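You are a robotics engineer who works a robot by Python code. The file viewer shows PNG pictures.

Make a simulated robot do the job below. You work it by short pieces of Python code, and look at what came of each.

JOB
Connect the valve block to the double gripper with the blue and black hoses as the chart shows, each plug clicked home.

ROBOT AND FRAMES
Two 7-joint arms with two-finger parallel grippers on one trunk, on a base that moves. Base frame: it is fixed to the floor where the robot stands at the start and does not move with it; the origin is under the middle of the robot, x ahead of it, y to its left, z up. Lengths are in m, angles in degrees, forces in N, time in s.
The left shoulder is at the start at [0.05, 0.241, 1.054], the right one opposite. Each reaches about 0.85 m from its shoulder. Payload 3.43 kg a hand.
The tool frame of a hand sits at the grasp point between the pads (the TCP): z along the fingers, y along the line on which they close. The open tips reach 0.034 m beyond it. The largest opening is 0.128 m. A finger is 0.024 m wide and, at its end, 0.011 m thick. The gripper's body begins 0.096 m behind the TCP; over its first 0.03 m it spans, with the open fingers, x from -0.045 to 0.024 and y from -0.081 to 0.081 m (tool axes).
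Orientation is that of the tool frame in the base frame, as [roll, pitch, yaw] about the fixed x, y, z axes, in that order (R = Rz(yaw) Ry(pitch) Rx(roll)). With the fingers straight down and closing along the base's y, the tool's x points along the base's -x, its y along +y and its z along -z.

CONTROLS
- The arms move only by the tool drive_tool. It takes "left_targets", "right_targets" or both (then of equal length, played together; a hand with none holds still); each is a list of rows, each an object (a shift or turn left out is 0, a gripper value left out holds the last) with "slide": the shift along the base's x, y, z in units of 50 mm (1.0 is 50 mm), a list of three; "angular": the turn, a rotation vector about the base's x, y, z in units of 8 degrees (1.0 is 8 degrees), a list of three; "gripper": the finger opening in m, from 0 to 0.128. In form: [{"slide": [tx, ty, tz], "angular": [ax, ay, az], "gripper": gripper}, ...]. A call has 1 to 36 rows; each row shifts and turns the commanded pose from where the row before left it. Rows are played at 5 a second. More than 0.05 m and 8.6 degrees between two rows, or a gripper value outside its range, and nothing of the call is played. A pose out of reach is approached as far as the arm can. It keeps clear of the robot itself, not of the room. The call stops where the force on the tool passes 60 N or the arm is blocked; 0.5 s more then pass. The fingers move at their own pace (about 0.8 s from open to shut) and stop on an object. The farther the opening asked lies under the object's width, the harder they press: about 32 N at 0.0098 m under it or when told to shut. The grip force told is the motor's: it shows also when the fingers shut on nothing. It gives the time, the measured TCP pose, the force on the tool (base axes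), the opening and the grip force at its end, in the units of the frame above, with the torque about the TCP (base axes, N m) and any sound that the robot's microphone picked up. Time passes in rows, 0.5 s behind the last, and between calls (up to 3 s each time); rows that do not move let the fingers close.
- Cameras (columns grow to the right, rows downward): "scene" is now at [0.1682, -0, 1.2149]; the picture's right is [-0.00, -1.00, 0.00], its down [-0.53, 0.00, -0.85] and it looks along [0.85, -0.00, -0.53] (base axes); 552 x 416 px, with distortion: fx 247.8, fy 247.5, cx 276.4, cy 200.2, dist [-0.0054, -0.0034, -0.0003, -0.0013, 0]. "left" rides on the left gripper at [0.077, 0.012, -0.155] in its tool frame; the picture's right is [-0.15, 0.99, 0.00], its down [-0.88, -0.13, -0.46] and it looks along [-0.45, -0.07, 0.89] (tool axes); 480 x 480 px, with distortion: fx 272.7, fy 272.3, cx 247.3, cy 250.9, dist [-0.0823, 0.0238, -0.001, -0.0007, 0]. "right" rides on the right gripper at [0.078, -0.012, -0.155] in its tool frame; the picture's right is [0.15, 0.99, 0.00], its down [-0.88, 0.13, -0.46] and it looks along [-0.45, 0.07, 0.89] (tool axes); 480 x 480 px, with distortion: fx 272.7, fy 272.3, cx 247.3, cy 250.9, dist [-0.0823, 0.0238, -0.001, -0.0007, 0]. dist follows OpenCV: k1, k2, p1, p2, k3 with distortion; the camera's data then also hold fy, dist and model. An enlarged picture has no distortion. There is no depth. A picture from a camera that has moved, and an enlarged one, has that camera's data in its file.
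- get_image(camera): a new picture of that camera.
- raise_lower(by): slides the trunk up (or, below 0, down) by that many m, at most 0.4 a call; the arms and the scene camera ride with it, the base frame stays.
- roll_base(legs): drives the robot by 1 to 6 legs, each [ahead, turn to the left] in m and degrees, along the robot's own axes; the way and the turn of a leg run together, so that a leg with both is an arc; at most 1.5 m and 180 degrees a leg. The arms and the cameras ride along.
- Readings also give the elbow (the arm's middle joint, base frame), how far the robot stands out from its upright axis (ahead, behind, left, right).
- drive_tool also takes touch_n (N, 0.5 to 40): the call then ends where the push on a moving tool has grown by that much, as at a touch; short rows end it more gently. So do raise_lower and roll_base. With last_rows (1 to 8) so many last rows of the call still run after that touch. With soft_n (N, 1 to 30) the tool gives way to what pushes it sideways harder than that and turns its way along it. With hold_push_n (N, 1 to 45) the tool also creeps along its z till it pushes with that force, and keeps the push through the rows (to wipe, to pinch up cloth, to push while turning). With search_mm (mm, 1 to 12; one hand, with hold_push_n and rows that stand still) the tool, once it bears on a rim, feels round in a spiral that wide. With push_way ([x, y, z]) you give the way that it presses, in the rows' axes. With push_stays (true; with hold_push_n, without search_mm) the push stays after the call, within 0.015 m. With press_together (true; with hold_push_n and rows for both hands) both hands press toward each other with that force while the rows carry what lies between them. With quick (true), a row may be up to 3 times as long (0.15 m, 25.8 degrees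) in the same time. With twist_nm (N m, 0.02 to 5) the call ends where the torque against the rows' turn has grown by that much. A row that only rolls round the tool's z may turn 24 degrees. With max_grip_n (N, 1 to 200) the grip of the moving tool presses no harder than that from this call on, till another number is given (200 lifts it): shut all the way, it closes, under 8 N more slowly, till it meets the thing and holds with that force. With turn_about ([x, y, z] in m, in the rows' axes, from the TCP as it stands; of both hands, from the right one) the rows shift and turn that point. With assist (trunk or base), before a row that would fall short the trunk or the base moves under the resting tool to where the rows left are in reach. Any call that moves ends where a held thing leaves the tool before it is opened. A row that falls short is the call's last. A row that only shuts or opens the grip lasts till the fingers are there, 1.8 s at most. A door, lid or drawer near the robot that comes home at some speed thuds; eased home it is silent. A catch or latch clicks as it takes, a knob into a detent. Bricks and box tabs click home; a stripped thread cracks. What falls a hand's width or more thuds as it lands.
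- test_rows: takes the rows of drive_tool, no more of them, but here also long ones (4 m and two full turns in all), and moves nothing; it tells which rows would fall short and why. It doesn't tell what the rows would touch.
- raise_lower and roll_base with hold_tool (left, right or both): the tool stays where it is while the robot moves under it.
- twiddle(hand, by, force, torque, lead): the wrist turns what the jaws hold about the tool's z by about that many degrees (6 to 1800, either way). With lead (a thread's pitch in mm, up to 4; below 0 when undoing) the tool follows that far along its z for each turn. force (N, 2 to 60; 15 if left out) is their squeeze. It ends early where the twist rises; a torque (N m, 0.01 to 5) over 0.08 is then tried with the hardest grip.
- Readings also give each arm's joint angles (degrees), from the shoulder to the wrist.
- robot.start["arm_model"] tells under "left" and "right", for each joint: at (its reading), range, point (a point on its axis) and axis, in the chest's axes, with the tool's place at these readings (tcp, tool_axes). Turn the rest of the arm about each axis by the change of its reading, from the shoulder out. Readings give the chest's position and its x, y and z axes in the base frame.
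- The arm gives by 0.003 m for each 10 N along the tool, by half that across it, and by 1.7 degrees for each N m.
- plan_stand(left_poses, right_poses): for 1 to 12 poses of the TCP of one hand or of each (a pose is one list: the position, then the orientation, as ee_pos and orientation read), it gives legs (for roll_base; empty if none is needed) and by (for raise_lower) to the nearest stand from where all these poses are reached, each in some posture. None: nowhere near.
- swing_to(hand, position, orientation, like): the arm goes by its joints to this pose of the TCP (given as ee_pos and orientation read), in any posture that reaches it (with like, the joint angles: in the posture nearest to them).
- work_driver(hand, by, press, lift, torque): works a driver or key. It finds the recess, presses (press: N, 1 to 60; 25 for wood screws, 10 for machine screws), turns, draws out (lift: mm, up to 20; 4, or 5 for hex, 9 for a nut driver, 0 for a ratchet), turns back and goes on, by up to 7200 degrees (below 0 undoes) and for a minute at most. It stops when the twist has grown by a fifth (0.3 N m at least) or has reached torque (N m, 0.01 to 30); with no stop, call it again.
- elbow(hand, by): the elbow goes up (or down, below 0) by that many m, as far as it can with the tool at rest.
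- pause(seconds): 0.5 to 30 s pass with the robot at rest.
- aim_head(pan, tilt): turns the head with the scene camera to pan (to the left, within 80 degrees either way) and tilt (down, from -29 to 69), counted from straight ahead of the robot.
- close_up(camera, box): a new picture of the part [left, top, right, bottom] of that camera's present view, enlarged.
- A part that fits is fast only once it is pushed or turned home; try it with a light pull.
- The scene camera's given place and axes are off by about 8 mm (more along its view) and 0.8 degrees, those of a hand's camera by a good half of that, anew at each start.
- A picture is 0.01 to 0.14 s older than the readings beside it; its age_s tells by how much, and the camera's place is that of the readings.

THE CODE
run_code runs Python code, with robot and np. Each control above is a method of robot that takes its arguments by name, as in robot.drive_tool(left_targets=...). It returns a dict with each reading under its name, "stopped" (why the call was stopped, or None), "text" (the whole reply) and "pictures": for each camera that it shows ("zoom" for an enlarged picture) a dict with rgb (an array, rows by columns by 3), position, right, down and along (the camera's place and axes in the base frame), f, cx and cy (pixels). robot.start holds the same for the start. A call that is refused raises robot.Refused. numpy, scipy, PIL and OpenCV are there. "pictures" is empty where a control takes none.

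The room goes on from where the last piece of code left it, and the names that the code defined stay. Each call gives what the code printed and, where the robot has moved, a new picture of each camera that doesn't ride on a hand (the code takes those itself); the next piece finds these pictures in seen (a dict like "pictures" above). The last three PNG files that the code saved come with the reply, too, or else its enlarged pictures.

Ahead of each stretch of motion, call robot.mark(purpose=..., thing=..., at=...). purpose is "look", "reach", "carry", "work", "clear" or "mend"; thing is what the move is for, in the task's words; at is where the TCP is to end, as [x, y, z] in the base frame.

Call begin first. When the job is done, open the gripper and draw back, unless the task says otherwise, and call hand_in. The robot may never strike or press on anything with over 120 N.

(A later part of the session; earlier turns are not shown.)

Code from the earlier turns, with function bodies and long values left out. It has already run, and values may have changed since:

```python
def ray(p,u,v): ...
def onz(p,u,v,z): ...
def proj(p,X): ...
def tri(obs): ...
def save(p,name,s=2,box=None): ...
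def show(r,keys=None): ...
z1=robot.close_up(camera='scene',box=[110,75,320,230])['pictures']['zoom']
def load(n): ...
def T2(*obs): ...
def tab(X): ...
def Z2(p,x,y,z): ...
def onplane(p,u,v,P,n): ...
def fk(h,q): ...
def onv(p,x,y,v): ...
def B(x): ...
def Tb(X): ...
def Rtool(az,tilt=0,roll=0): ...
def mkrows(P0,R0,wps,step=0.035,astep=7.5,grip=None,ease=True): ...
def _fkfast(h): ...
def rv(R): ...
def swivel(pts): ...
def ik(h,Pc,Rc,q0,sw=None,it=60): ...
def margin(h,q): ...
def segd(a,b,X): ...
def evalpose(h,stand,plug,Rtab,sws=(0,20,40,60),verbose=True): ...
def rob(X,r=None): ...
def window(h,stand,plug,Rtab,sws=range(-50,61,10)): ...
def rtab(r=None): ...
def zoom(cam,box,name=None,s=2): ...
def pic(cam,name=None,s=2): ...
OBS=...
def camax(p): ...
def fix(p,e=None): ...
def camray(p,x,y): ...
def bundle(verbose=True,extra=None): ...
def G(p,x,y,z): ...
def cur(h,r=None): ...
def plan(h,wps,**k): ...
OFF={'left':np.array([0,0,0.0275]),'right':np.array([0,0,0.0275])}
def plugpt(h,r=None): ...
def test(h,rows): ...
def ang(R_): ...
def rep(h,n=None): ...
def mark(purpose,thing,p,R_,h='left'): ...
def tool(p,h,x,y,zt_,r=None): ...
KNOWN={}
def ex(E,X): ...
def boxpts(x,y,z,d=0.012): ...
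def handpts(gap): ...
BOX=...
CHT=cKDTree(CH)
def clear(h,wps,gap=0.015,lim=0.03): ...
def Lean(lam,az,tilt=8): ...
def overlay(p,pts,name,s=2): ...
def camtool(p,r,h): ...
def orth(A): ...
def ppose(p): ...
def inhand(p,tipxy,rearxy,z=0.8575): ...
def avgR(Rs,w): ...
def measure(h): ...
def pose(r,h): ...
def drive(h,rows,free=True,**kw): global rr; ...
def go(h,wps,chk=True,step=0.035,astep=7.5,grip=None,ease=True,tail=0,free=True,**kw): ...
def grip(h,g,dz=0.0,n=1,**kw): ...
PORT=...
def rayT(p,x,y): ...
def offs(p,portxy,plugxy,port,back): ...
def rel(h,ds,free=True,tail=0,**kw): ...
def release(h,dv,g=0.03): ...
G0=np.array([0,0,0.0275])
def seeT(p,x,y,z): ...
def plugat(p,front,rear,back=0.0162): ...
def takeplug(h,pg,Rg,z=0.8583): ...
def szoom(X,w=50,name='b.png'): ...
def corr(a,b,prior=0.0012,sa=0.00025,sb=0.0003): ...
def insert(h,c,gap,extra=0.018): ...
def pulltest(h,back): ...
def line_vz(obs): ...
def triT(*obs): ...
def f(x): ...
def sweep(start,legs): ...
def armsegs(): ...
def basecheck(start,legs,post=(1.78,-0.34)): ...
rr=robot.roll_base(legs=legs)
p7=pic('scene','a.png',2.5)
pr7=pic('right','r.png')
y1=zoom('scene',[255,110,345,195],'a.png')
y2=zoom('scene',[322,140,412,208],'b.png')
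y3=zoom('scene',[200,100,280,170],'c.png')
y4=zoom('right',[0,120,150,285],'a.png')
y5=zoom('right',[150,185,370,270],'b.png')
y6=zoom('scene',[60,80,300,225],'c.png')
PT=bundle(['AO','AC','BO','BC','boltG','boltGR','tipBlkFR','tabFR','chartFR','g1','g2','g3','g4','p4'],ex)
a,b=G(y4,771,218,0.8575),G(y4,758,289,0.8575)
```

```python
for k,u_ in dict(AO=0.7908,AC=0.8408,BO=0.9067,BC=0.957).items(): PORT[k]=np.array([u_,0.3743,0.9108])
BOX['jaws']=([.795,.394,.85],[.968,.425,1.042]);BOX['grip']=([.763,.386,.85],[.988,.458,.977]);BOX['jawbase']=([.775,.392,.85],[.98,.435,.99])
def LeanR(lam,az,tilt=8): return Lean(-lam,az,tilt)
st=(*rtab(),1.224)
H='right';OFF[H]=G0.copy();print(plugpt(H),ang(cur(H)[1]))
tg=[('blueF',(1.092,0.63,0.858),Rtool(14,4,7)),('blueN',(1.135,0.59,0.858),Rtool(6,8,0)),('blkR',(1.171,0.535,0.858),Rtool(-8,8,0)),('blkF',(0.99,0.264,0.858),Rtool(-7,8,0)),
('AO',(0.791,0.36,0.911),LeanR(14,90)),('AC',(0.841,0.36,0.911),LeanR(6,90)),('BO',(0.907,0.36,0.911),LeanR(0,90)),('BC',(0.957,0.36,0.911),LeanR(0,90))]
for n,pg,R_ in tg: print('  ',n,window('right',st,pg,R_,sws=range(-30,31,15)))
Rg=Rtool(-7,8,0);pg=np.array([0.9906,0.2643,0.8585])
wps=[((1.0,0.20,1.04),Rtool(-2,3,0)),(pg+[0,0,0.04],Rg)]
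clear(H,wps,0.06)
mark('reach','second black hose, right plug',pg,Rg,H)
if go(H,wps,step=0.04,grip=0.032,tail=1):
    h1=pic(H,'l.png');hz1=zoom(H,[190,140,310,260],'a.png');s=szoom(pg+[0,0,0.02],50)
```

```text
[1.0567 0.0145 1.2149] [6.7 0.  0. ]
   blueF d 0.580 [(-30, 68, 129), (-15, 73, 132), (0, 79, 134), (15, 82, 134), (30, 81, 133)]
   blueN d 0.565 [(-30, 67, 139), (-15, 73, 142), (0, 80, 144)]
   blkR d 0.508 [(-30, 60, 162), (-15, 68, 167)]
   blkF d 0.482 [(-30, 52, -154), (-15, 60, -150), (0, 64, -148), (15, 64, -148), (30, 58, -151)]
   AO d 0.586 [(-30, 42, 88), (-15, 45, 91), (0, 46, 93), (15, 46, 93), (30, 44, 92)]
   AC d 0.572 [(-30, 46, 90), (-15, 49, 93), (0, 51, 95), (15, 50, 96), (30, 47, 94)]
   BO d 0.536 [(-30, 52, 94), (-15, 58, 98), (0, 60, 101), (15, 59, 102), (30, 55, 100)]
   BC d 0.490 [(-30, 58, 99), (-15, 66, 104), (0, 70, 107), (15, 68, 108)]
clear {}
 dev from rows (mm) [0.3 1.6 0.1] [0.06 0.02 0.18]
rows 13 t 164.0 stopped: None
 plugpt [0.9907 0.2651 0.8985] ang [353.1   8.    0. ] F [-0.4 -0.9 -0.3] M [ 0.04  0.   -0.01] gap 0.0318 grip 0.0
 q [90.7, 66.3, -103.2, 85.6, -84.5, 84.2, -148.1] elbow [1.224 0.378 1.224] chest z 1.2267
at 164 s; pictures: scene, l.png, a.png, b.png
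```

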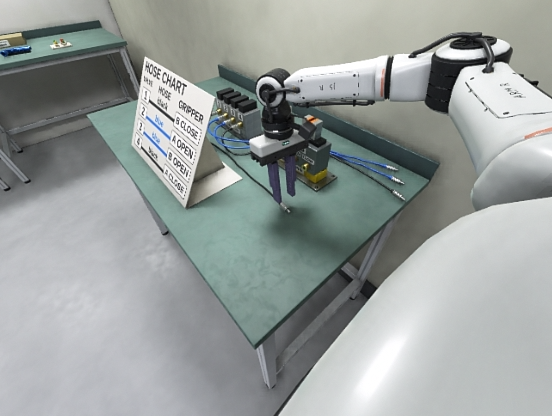

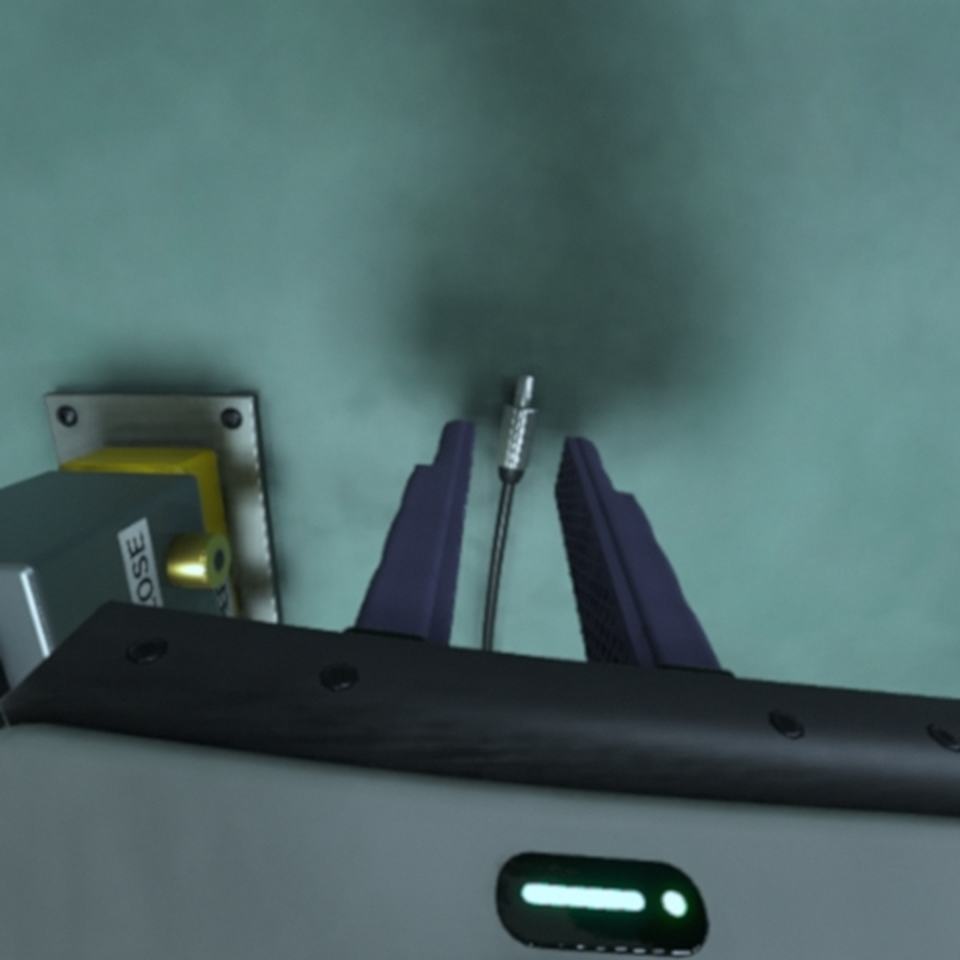

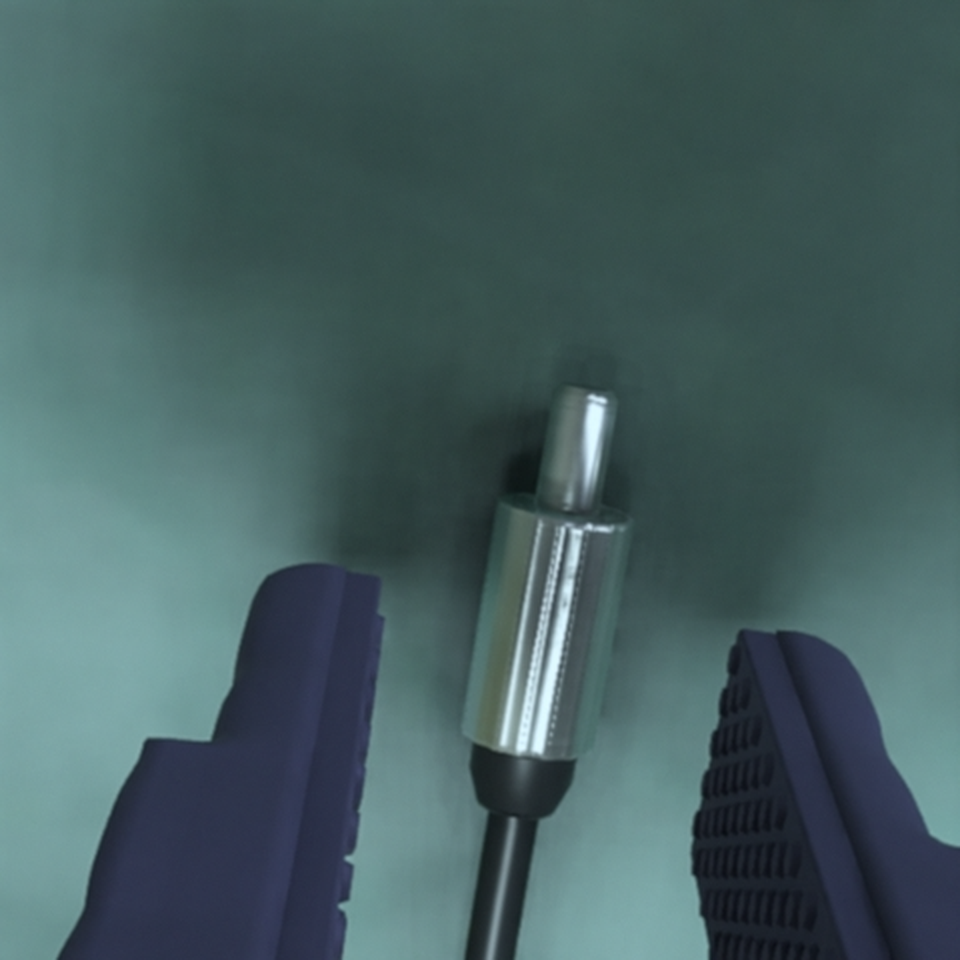

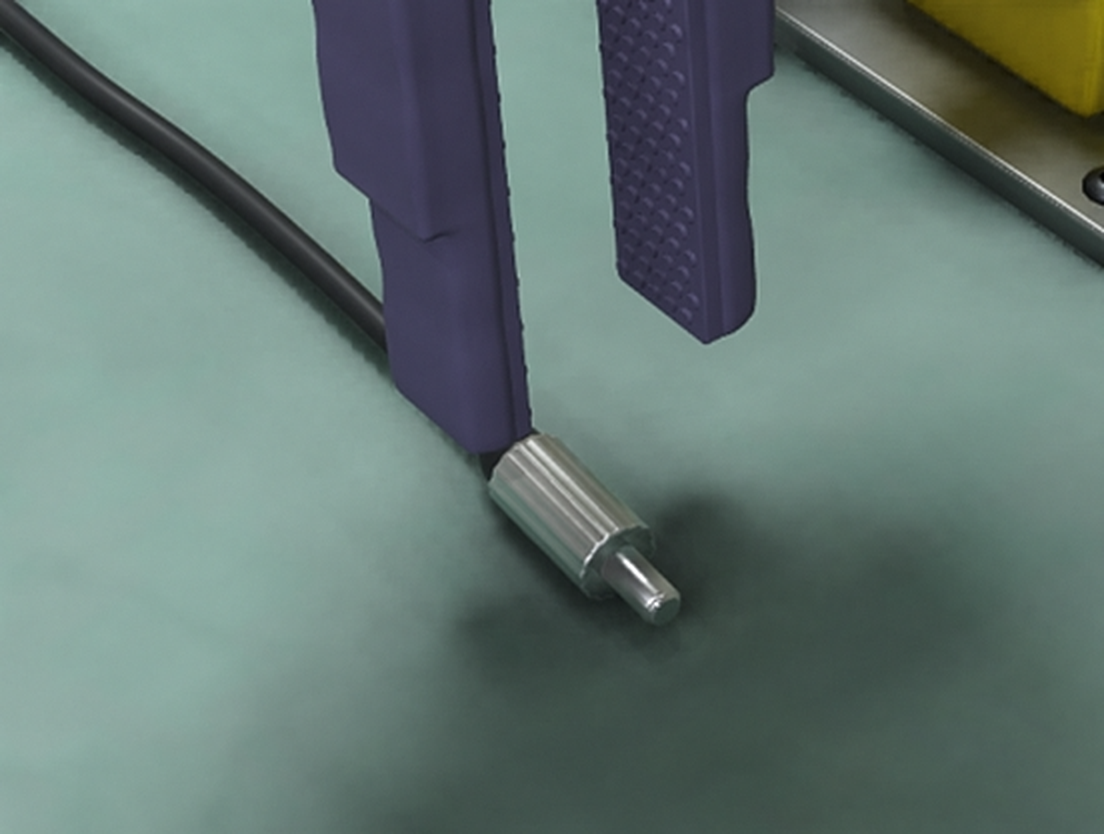

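```python
OBS['boltGR'].append((h1,232,418));OBS['boltGRR'].append((h1,67,415));OBS['BC'].append((h1,219,558));OBS['tipBlkFR']+=[(hz1,586,393),(s,664,609)]
Pp,Rp=ppose(hz1)
for n,(xy,t_) in dict(k1=((381,577),(0.012,-0.0169,0.034)),k2=((741,630),(0.012,0.0169,0.034))).items():
    KNOWN[n]=Pp+Rp@np.array(t_);OBS[n]=[(hz1,*xy)];PT[n]=KNOWN[n]
OBS['k1'].append((s,707,344))
PT=bundle(['AO','AC','BO','BC','tipBlkFR','k1','k2'],ex)
pg,az=plugat(hz1,(565,511),(527,740))
def LeanH(lam,az,tilt=8): return Lean(-lam,az+180,-tilt)   # az = nose direction, camera on the hose side, top leans to +u by lam
tg=[('blueF',(1.092,0.63,0.858),Rtool(194,-8,-4)),('blueN',(1.135,0.59,0.858),LeanH(0,6)),('blkR',(1.171,0.535,0.858),LeanH(0,-8)),('blkF',(0.99,0.264,0.858),LeanH(0,-7)),
('AO',(0.791,0.36,0.911),LeanH(22,90)),('AC',(0.841,0.36,0.911),LeanH(12,90)),('BO',(0.907,0.36,0.911),LeanH(0,90)),('BC',(0.957,0.36,0.911),LeanH(0,90))]
def clearpose(h,p,R_,gap=0.015,lim=0.03):
    HP=handpts(gap);Pt=np.array(p)-R_@G0;best={}
    for k,X in HP.items():
        W=Pt+X@R_.T;best[(k,'chart')]=CHT.query(W)[0].min()
        for n,(lo,hi) in BOX.items():
            q=np.maximum(np.array(lo)-W,W-np.array(hi));best[(k,n)]=(np.linalg.norm(np.maximum(q,0),axis=1)+np.minimum(q.max(1),0)).min()
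    return {k:round(float(v),3) for k,v in best.items() if v<lim and 'boss' not in k[1]}
def handpts(gap):
    g=gap/2;F=[]
    for s_ in (1,-1):
        for (y0,y1,z0,z1) in ((g,g+.012,0,.034),(g,g+.018,-.096,0)):
            F.append(boxpts((-.012,.012),tuple(sorted((s_*y0,s_*y1))),(z0,z1),0.008))
    a=np.linspace(0,2*np.pi,20)
    W=np.array([[.045*np.cos(t),.045*np.sin(t),z] for t in a for z in np.linspace(-.28,-.145,10)])
    return dict(finger=np.vstack(F),body=boxpts((-.045,.027),(-.065,.065),(-.15,-.097)),wrist=W,cam=boxpts((.05,.12),(-.036,.036),(-.22,-.155)))
for n,p_,R_ in tg:
    print('  ',n,window('right',st,p_,R_,sws=range(-30,31,15)),clearpose(H,p_,R_))
    if len(n)==2: print('      approach',clearpose(H,np.array(p_)-[0,0.03,0],R_))
```

```text
scene [-0.45 -0.39  0.35] [-1.7 -0.  26.1] sd [0.05 0.05 0.04] [0.7 0.7 0.5]
left [-0.07 -0.16  0.16] [-1.5  1.5 -2.4] sd [0.09 0.07 0.08] [0.6 0.6 0.8]
right [ 0.69 -0.59 -0.29] [-5.6  1.9 -0.8] sd [0.11 0.08 0.1 ] [0.5 0.5 0.9]
BO [0.9065 0.3741 0.911 ] sd [0.5 0.5 0.7] res [0.3 0.2 0.1 0.3 0.4 0.4]
BC [0.9568 0.3741 0.9113] sd [0.5 0.5 0.7] res [0.3 1.3 0.1 0.2 0.3 0.6 0.2]
AO [0.7907 0.3743 0.9106] sd [0.5 0.6 0.7] res [0.1 0.9 0.4 1.  0.3]
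AC [0.8407 0.3742 0.9111] sd [0.5 0.6 0.7] res [0.1 0.8 0.1 0.7 0.1]
tipBlkFR [1.0193 0.2602 0.8593] sd [0.5 0.6 1.3] res [0.7 1.9 0.2 1. ]
k1 [1.0054 0.2808 0.8941] sd [0.4 0.4 0.6] res [0.2 1.1]
k2 [1.0011 0.2469 0.8941] sd [0.5 0.5 0.7] res [0.1]
front [1.0067 0.2616 0.8575] len 0.026 az 352.89295489743427
   blueF d 0.600 [(-30, 67, -55), (-15, 70, -52), (0, 73, -51), (15, 74, -51), (30, 74, -52)] {('finger', 'splash'): 0.022, ('body', 'wall'): 0.009}
   blueN d 0.565 [(-30, 67, -40), (-15, 73, -37), (0, 80, -35)] {}
   blkR d 0.508 [(-30, 60, -17), (-15, 68, -12)] {}
   blkF d 0.482 [(-30, 52, 25), (-15, 60, 29), (0, 64, 31), (15, 64, 31), (30, 58, 28)] {}
   AO d 0.555 [(-30, 49, -84), (-15, 53, -80), (0, 56, -77), (15, 55, -75), (30, 52, -76)] {('finger', 'grip'): 0.013, ('finger', 'jaws'): 0.021, ('finger', 'jawbase'): 0.019, ('body', 'grip'): 0.03, ('body', 'jaws'): 0.007, ('body', 'jawbase'): 0.017, ('cam', 'chart'): 0.012}
      approach {('cam', 'chart'): 0.004}
   AC d 0.547 [(-30, 51, -84), (-15, 55, -80), (0, 57, -78), (15, 57, -77), (30, 53, -78)] {('finger', 'grip'): 0.013, ('finger', 'jaws'): 0.021, ('finger', 'jawbase'): 0.019, ('body', 'jaws'): 0.007, ('cam', 'chart'): 0.027}
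      approach {('cam', 'chart'): 0.023}
   BO d 0.536 [(-30, 52, -85), (-15, 58, -81), (0, 60, -78), (15, 59, -77), (30, 55, -79)] {('finger', 'grip'): 0.013, ('finger', 'jaws'): 0.021, ('finger', 'jawbase'): 0.019, ('body', 'jaws'): 0.007}
      approach {}
   BC d 0.490 [(-30, 58, -80), (-15, 66, -75), (0, 70, -72), (15, 68, -71)] {('finger', 'grip'): 0.013, ('finger', 'jaws'): 0.021, ('finger', 'jawbase'): 0.019, ('body', 'jaws'): 0.007}
      approach {}
at 164 s; pictures: none, as the robot has not moved
```

```python
Rg=LeanH(0,az);pg[2]=0.8585
wps=[(pg+[0.01,0,0.055],Rtool(az-60,0,0)),(pg+[0.015,0,0.055],Rtool(az-120,0,0)),(pg+[0,0,0.03],Rg)]
clear(H,wps,0.032)
mark('reach','second black hose, right plug',pg,Rg,H)
if go(H,wps,step=0.04,astep=8.5,tail=1):
    h1=pic(H,'l.png');hz1=zoom(H,[200,170,320,290],'a.png')
```

```text
clear {}
 dev from rows (mm) [0.  0.2 1.4] [-0.13 -0.06 -0.3 ]
rows 24 t 169.0 stopped: None
 plugpt [0.9906 0.2637 0.8891] ang [172.8  -8.    0.1] F [ 0.2  1.5 -0.6] M [-0.04  0.    0.04] gap 0.0318 grip 0.1
 q [91.6, 65.6, -106.0, 85.2, -83.6, 82.3, 32.4] elbow [1.222 0.38  1.226] chest z 1.2256
at 169 s; pictures: scene, l.png, a.png
```

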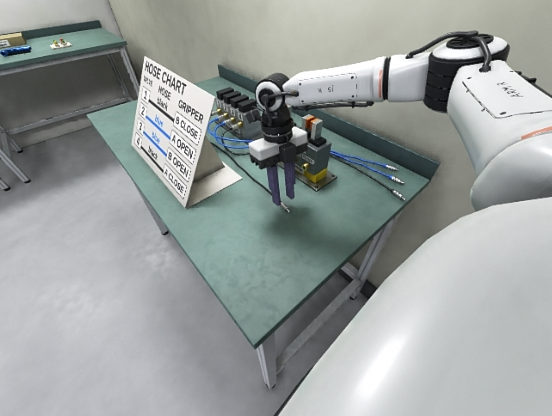

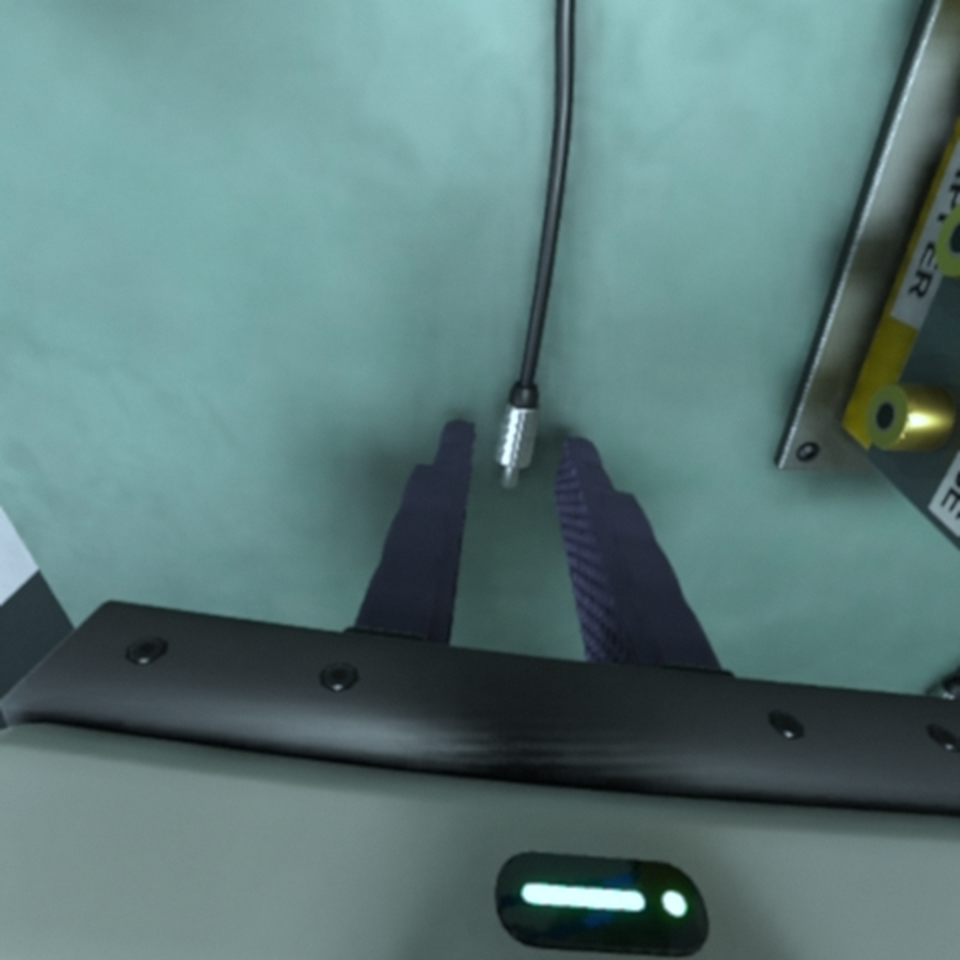

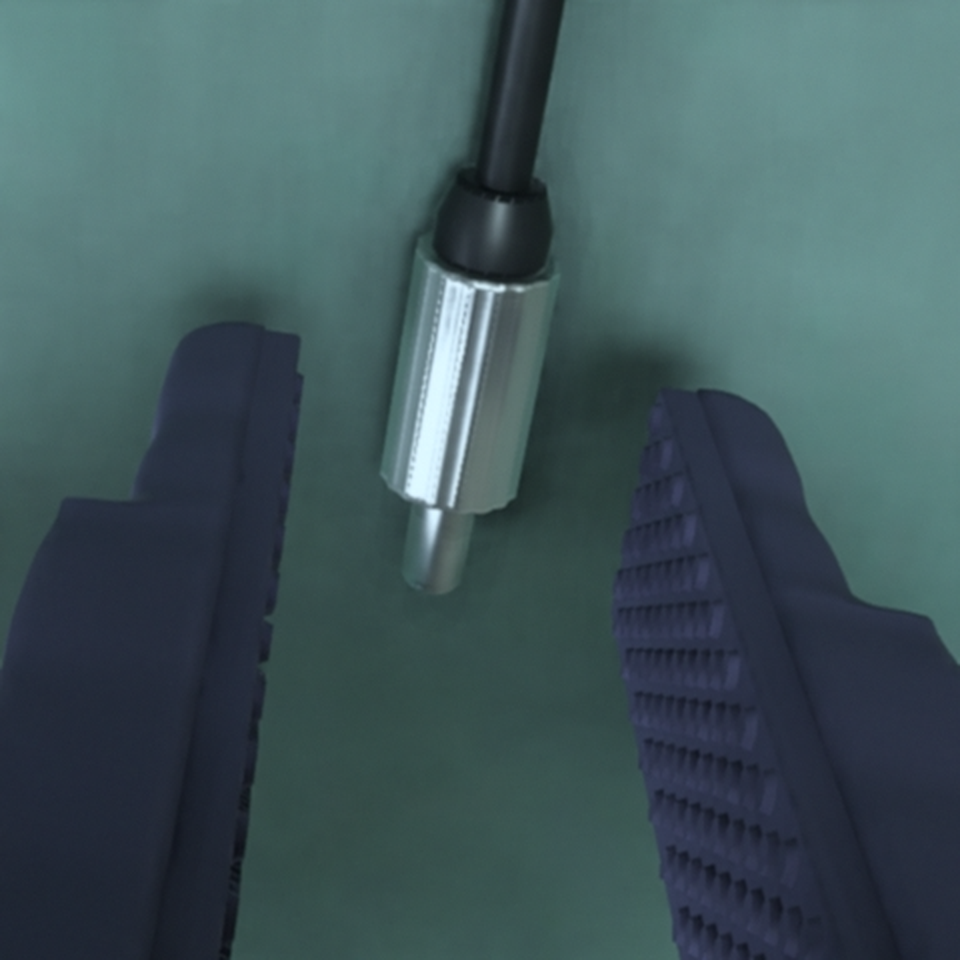

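```python
OBS['boltGR'].append((h1,807,452));OBS['BC'].append((h1,885,415));OBS['tipBlkFR'].append((hz1,433,579))
PT=bundle(['BC','tipBlkFR','boltGR'],ex)
pg,az=plugat(hz1,(449.5,481),(488,256));Rg=LeanH(0,az)
takeplug(H,pg,Rg)
grip(H,0.0,dz=0.0004,n=4,free=False)
h3=zoom(H,[200,170,320,290],'a.png');s=szoom(pg+[0,0,0.01],40)
```

```text
scene [-0.45 -0.4   0.35] [-1.7 -0.1 26.2] sd [0.05 0.05 0.04] [0.7 0.7 0.5]
left [-0.08 -0.16  0.14] [-1.5  1.4 -2.4] sd [0.09 0.07 0.08] [0.6 0.6 0.8]
right [ 0.69 -0.61 -0.28] [-5.7  2.  -0.3] sd [0.11 0.07 0.09] [0.4 0.5 0.8]
boltGR [0.9986 0.3882 0.8578] sd [0.5 0.6 0.9] res [0.6 0.4 0.1 0.4 0.2 0.1 0.3]
BC [0.9565 0.3743 0.9112] sd [0.4 0.5 0.7] res [0.1 1.3 0.2 0.2 0.4 0.7 0.3 0.6]
tipBlkFR [1.019  0.2606 0.8589] sd [0.3 0.3 0.8] res [0.7 1.9 0.3 0.9 0.1]
front [1.0062 0.2623 0.8575] len 0.0266 az 353.57587940125734
 dev from rows (mm) [-1.4  0.5 -0.1] [-0.05 -0.08 -0.04]
rows 3 t 170.0 stopped: None
 plugpt [0.9895 0.2644 0.8632] ang [173.6  -8.    0. ] F [ 0.1 -0.6 -0.3] M [ 0.03 -0.02  0.03] gap 0.0318 grip 0.0
 q [88.4, 64.2, -106.5, 83.1, -84.1, 79.0, 30.8] elbow [1.218 0.375 1.216] chest z 1.2256
rows 5 t 171.6 stopped: stopped in row 5 (right hand): the force on the tool changed by as much as was asked; the commanded pose now lies on the row's line, as far along as the tool got
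 plugpt [0.9915 0.2646 0.8582] ang [173.6  -8.1   0. ] F [-0.1  0.9  1.2] M [-0.   -0.04  0.02] gap 0.0318 grip 0.0
 q [87.8, 64.3, -106.6, 83.5, -84.4, 78.3, 31.0] elbow [1.221 0.375 1.214] chest z 1.2255
rows 5 t 173.1 stopped: None
 plugpt [0.9915 0.2646 0.8584] ang [173.5  -8.1   0.1] F [ 0.5 -1.   0.1] M [ 0.01 -0.01 -0.07] gap 0.0136 grip 31.8
 q [87.8, 64.3, -106.6, 83.5, -84.4, 78.3, 31.0] elbow [1.221 0.375 1.214] chest z 1.2256
 > left_mean force [0.37, -0.32, 0.12]
 > right_mean force [0.11, -0.08, 0.33]
at 173 s; pictures: scene, a.png, b.png
```

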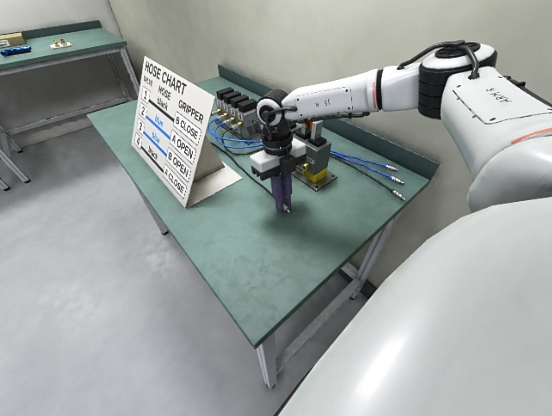

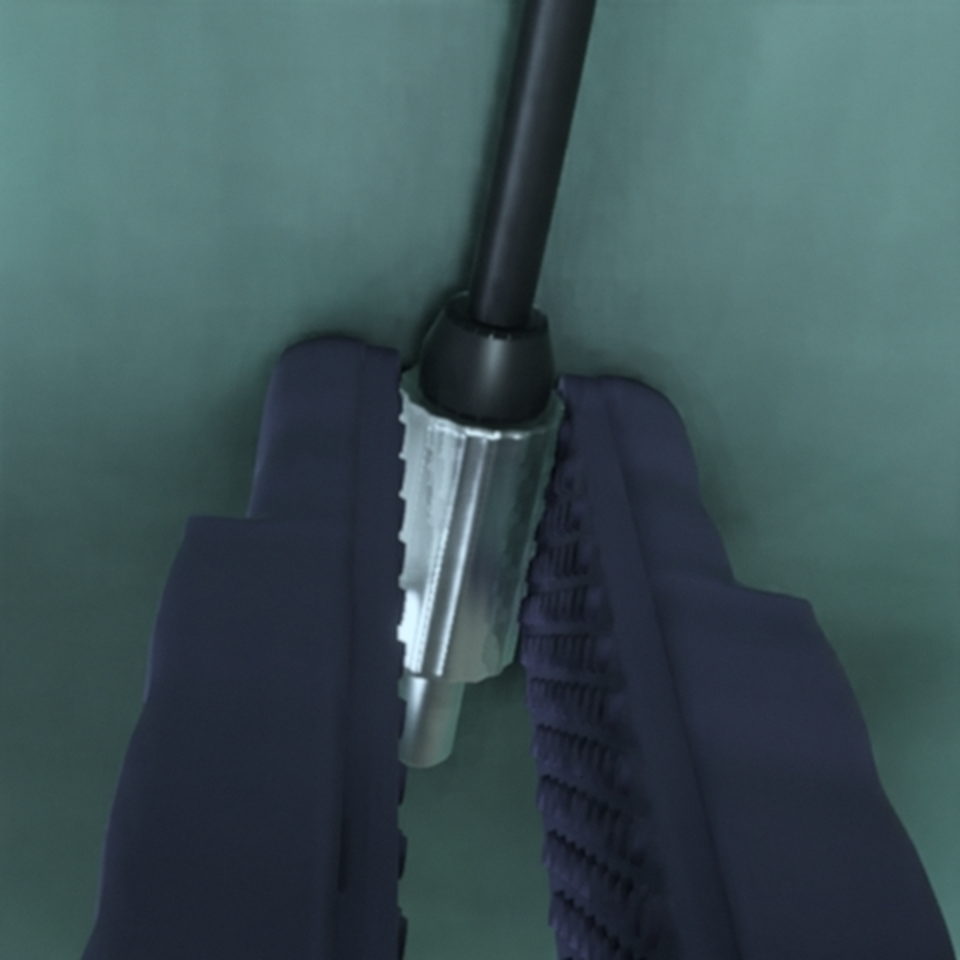

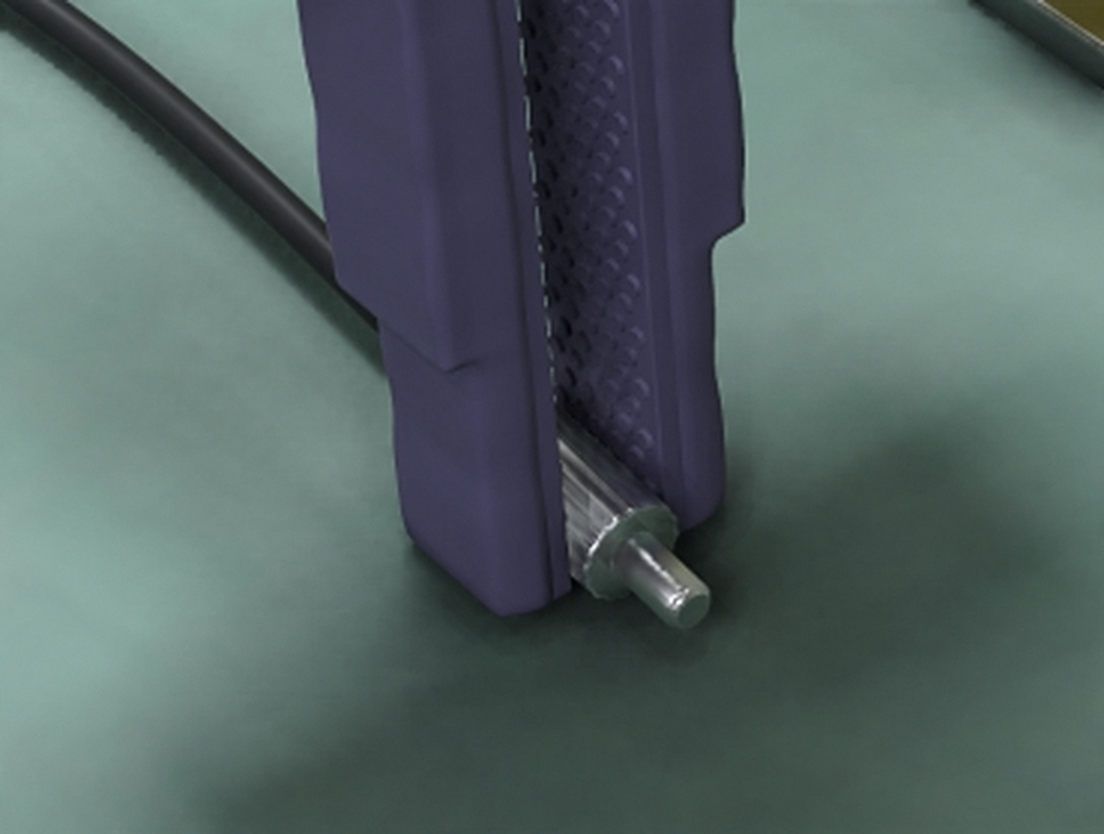

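```python
TIP,AX,Ln=inhand(h3,(420,750),(485,393));print(TIP,AX,Ln,np.degrees(np.arcsin(AX[1:])))
Pe,Re=cur(H);print('tip from table position',Re.T@(np.array([1.0190,0.2606,0.8575])-Pe))
OFF[H]=np.array([-0.0272,0.0,0.0323]);p_=plugpt(H)
Ri=LeanH(0,90,8.1);T_=PORT['BC']+[0,0,0.0005]
mark('carry','second black hose, right plug',T_-[0,0.006,0],Ri,H)
wps=[(p_+[-0.003,0.004,0.03],Rg),((0.99,0.315,0.925),LeanH(0,45)),(T_+[0.002,-0.025,0.006],LeanH(0,88)),(T_-[0,0.007,0],Ri)]
clear(H,wps)
if go(H,wps,step=0.025,astep=7.5,tail=1):
    h5=pic(H,'l.png');h7=zoom(H,[210,215,300,305],'a.png');sz7=szoom(PORT['BC']-[0,0.015,0],36)
```

```text
[-0.0288  0.      0.0325] [-0.9901  0.0101  0.1398] 0.040588250875162074 [0.576  8.0348]
tip from table position [-0.0274 -0.0009  0.0323]
clear {('finger', 'boss6'): (0.029, 1.0), ('finger', 'boss7'): (0.021, 1.0), ('body', 'jaws'): (0.027, 1.0), ('cam', 'chart'): (0.02, 0.5)}
 dev from rows (mm) [ 0.  -1.2 -0.5] [-0.21  0.11 -0.09]
rows 17 t 176.7 stopped: None
 plugpt [0.957  0.3667 0.911 ] ang [270.  -8.  -0.] F [-0.4  0.7 -0.7] M [ 0.02 -0.03 -0.02] gap 0.0136 grip 31.4
 q [93.2, 69.2, -104.0, 83.7, -95.2, 81.9, -67.9] elbow [1.239 0.39  1.229] chest z 1.2259
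at 177 s; pictures: scene, l.png, a.png, b.png
```

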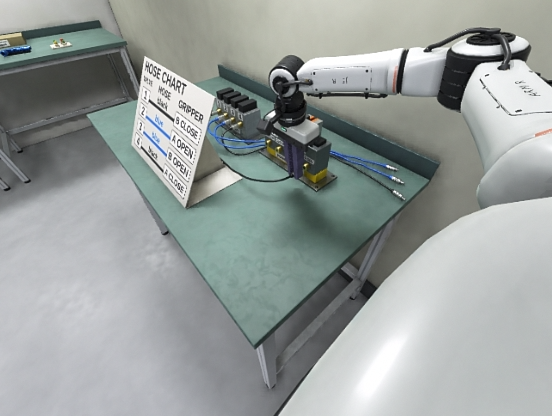

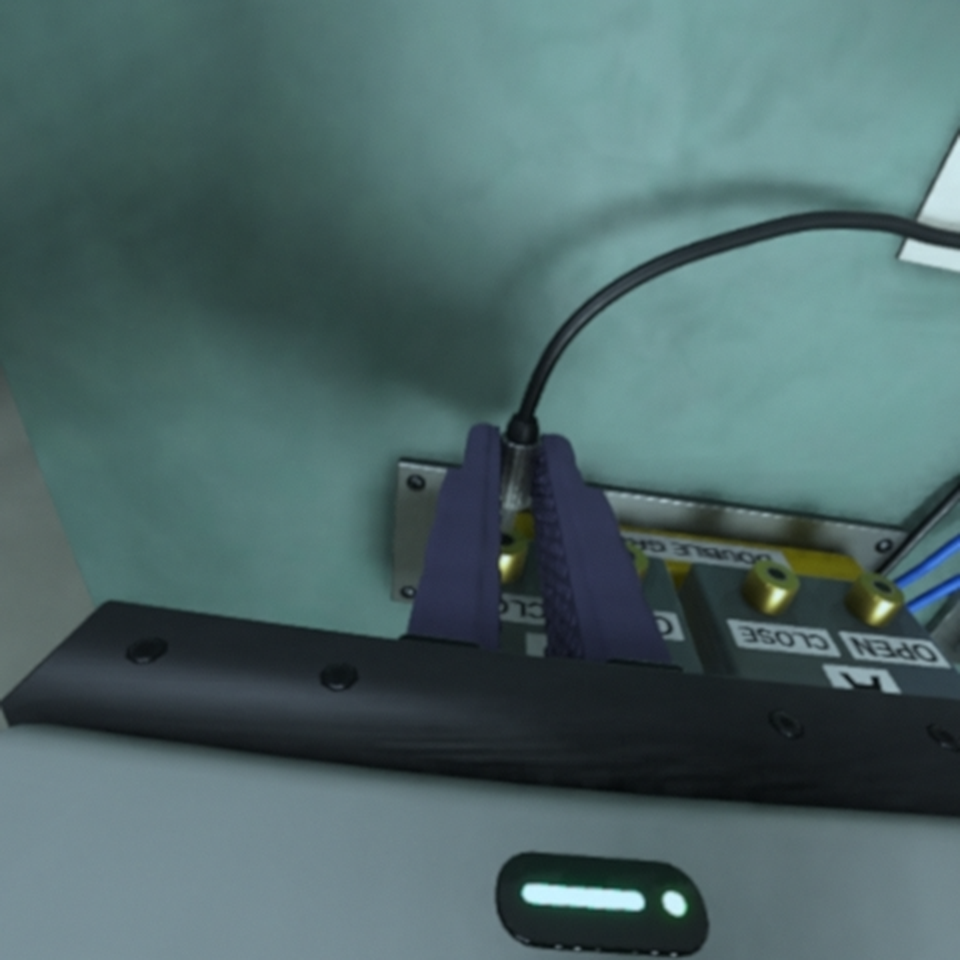

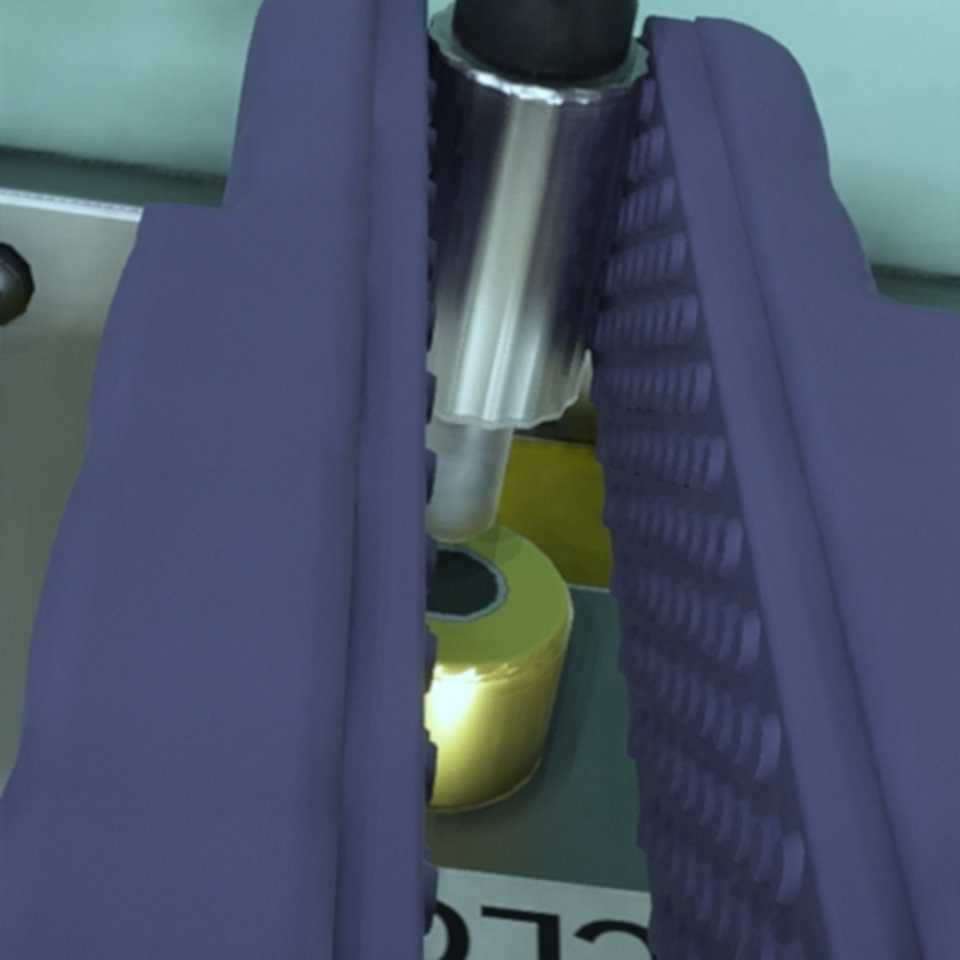

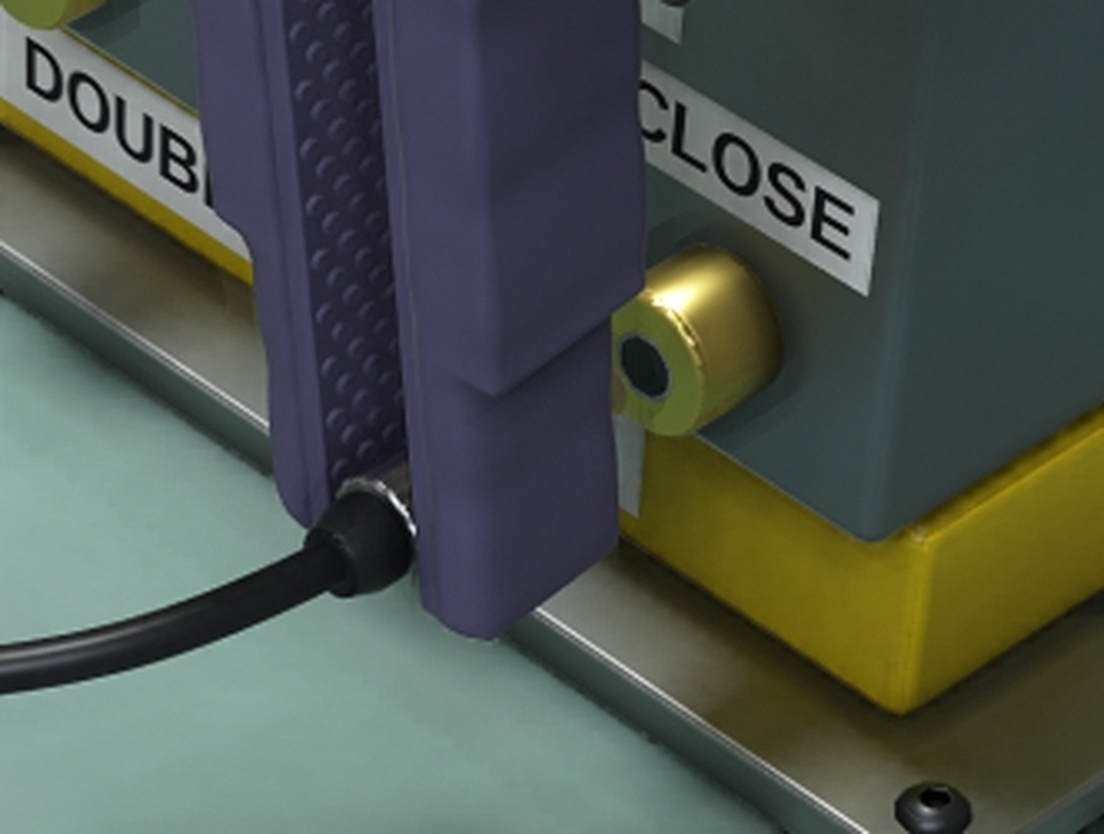

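```python
a=offs(h7,(452.5,583),(454,515),PORT['BC'],0.007);b=offs(sz7,(644,366),(328,560),PORT['BC'],0.055);c=corr(a,b,sb=0.0005)
print(offs(h7,(452.5,583),(539,43),PORT['BC'],0.046))
```

```text
(array([ 0.9946, -0.1039]), 0.0008609693048334029, np.float64(-0.006351288131423993)) (array([ 0.7634, -0.6459]), 0.0006224086400085667, np.float64(-0.053749300055643934)) offset du,dz [ 0.0008 -0.    ]
(array([ 0.9946, -0.1039]), 0.0012102277878329678, np.float64(-0.04640081634209525))
at 177 s; pictures: none, as the robot has not moved
```

```python
mark('work','second black hose, right plug into B CLOSE',PORT['BC']+[0,0.0127,0],Ri,H)
insert(H,c,0.0068,extra=0.015)
h8=zoom(H,[210,215,300,305],'a.png');sz8=szoom(PORT['BC']+[0,0,0.06],110)
if 'snap' in str(rr.get('heard')):
    F=pulltest(H,0.023)
```

```text
rows 12 t 180.0 stopped: stopped in row 12 (right hand): the force on the tool changed by as much as was asked; the commanded pose now lies on the row's line, as far along as the tool got
 plugpt [0.9557 0.3856 0.9108] ang [270.1  -5.9   0.1] F [-0.5 -3.5  0.1] M [-0.07  0.02 -0.02] gap 0.0136 grip 32.2
 q [92.3, 70.3, -102.8, 79.5, -93.1, 81.5, -73.6] elbow [1.245 0.389 1.225] chest z 1.2259
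 > heard snap
rows 8 t 181.8 stopped: None
 plugpt [0.9545 0.3644 0.9096] ang [270.1  -6.3   0.2] F [-1.1  0.7  0.8] M [ 0.01 -0.01  0.  ] gap 0.0136 grip 32.5
 q [92.1, 69.1, -102.5, 82.1, -93.7, 82.0, -69.8] elbow [1.241 0.388 1.23 ] chest z 1.2259
 > left_mean force [0.29, 0.17, 0.12]
 > right_mean force [-0.32, -0.2, -0.2]
 > heard pop
pull force [-0.2 -0.3 -0.2]
at 182 s; pictures: scene, a.png, b.png
```

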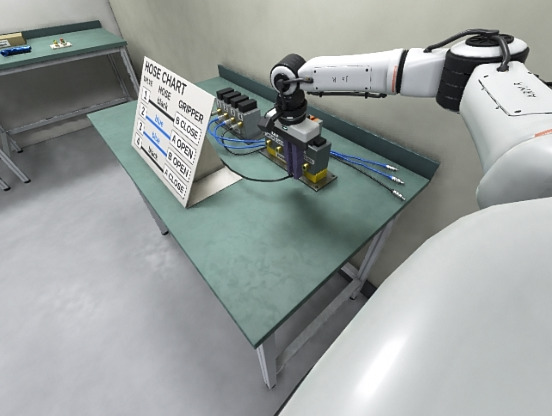

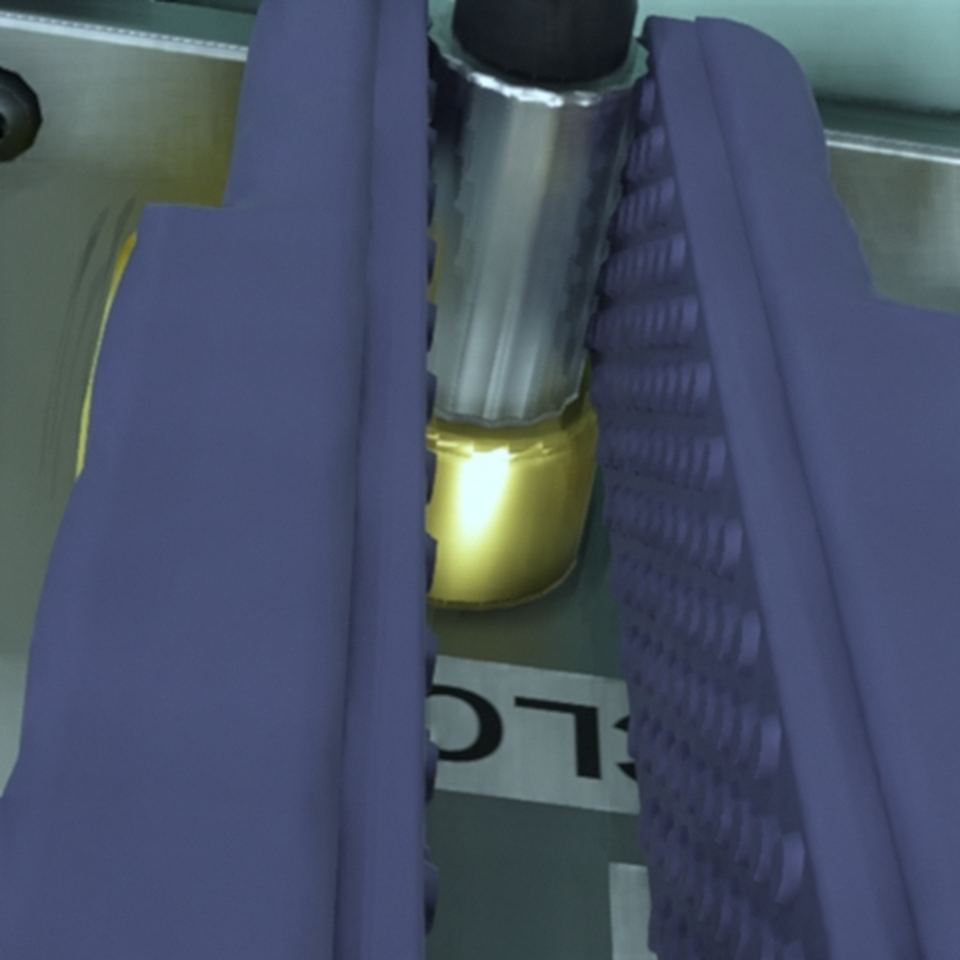

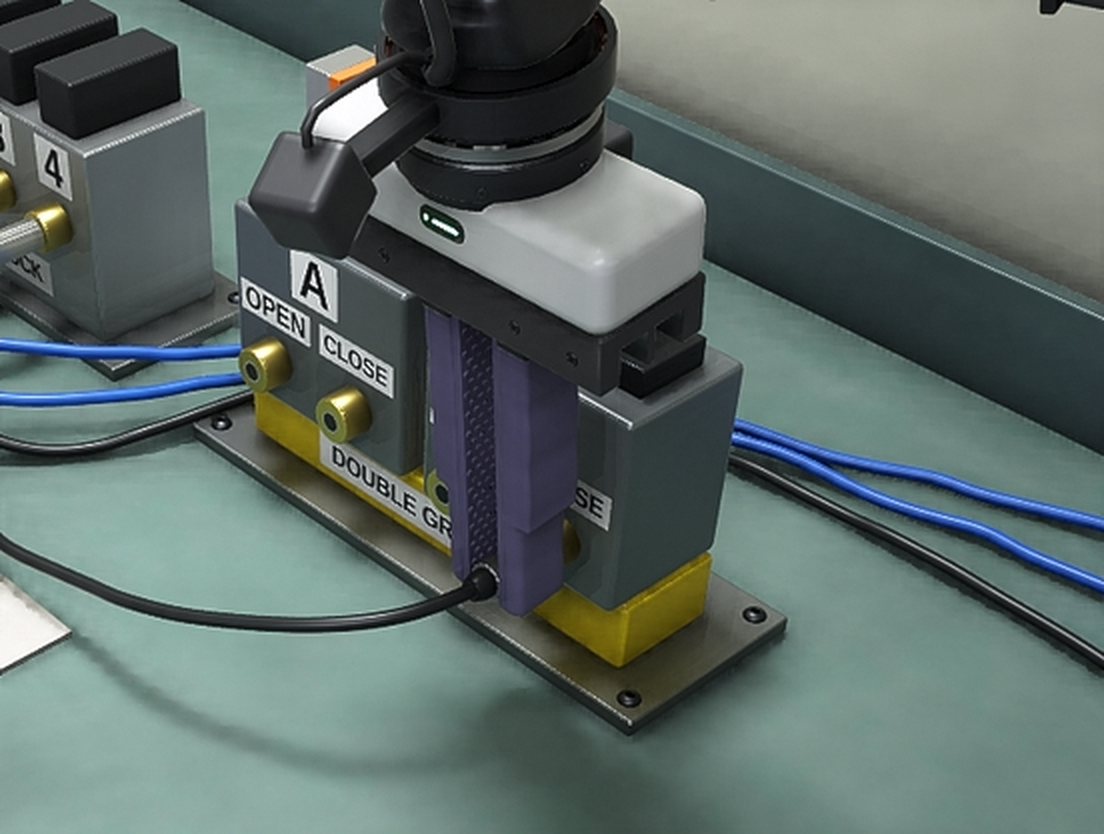

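```python
h7=zoom(H,[210,215,300,305],'a.png');sz7=szoom(PORT['BC']-[0,0.015,0],36)
```

```text
at 182 s; pictures: a.png, b.png
```

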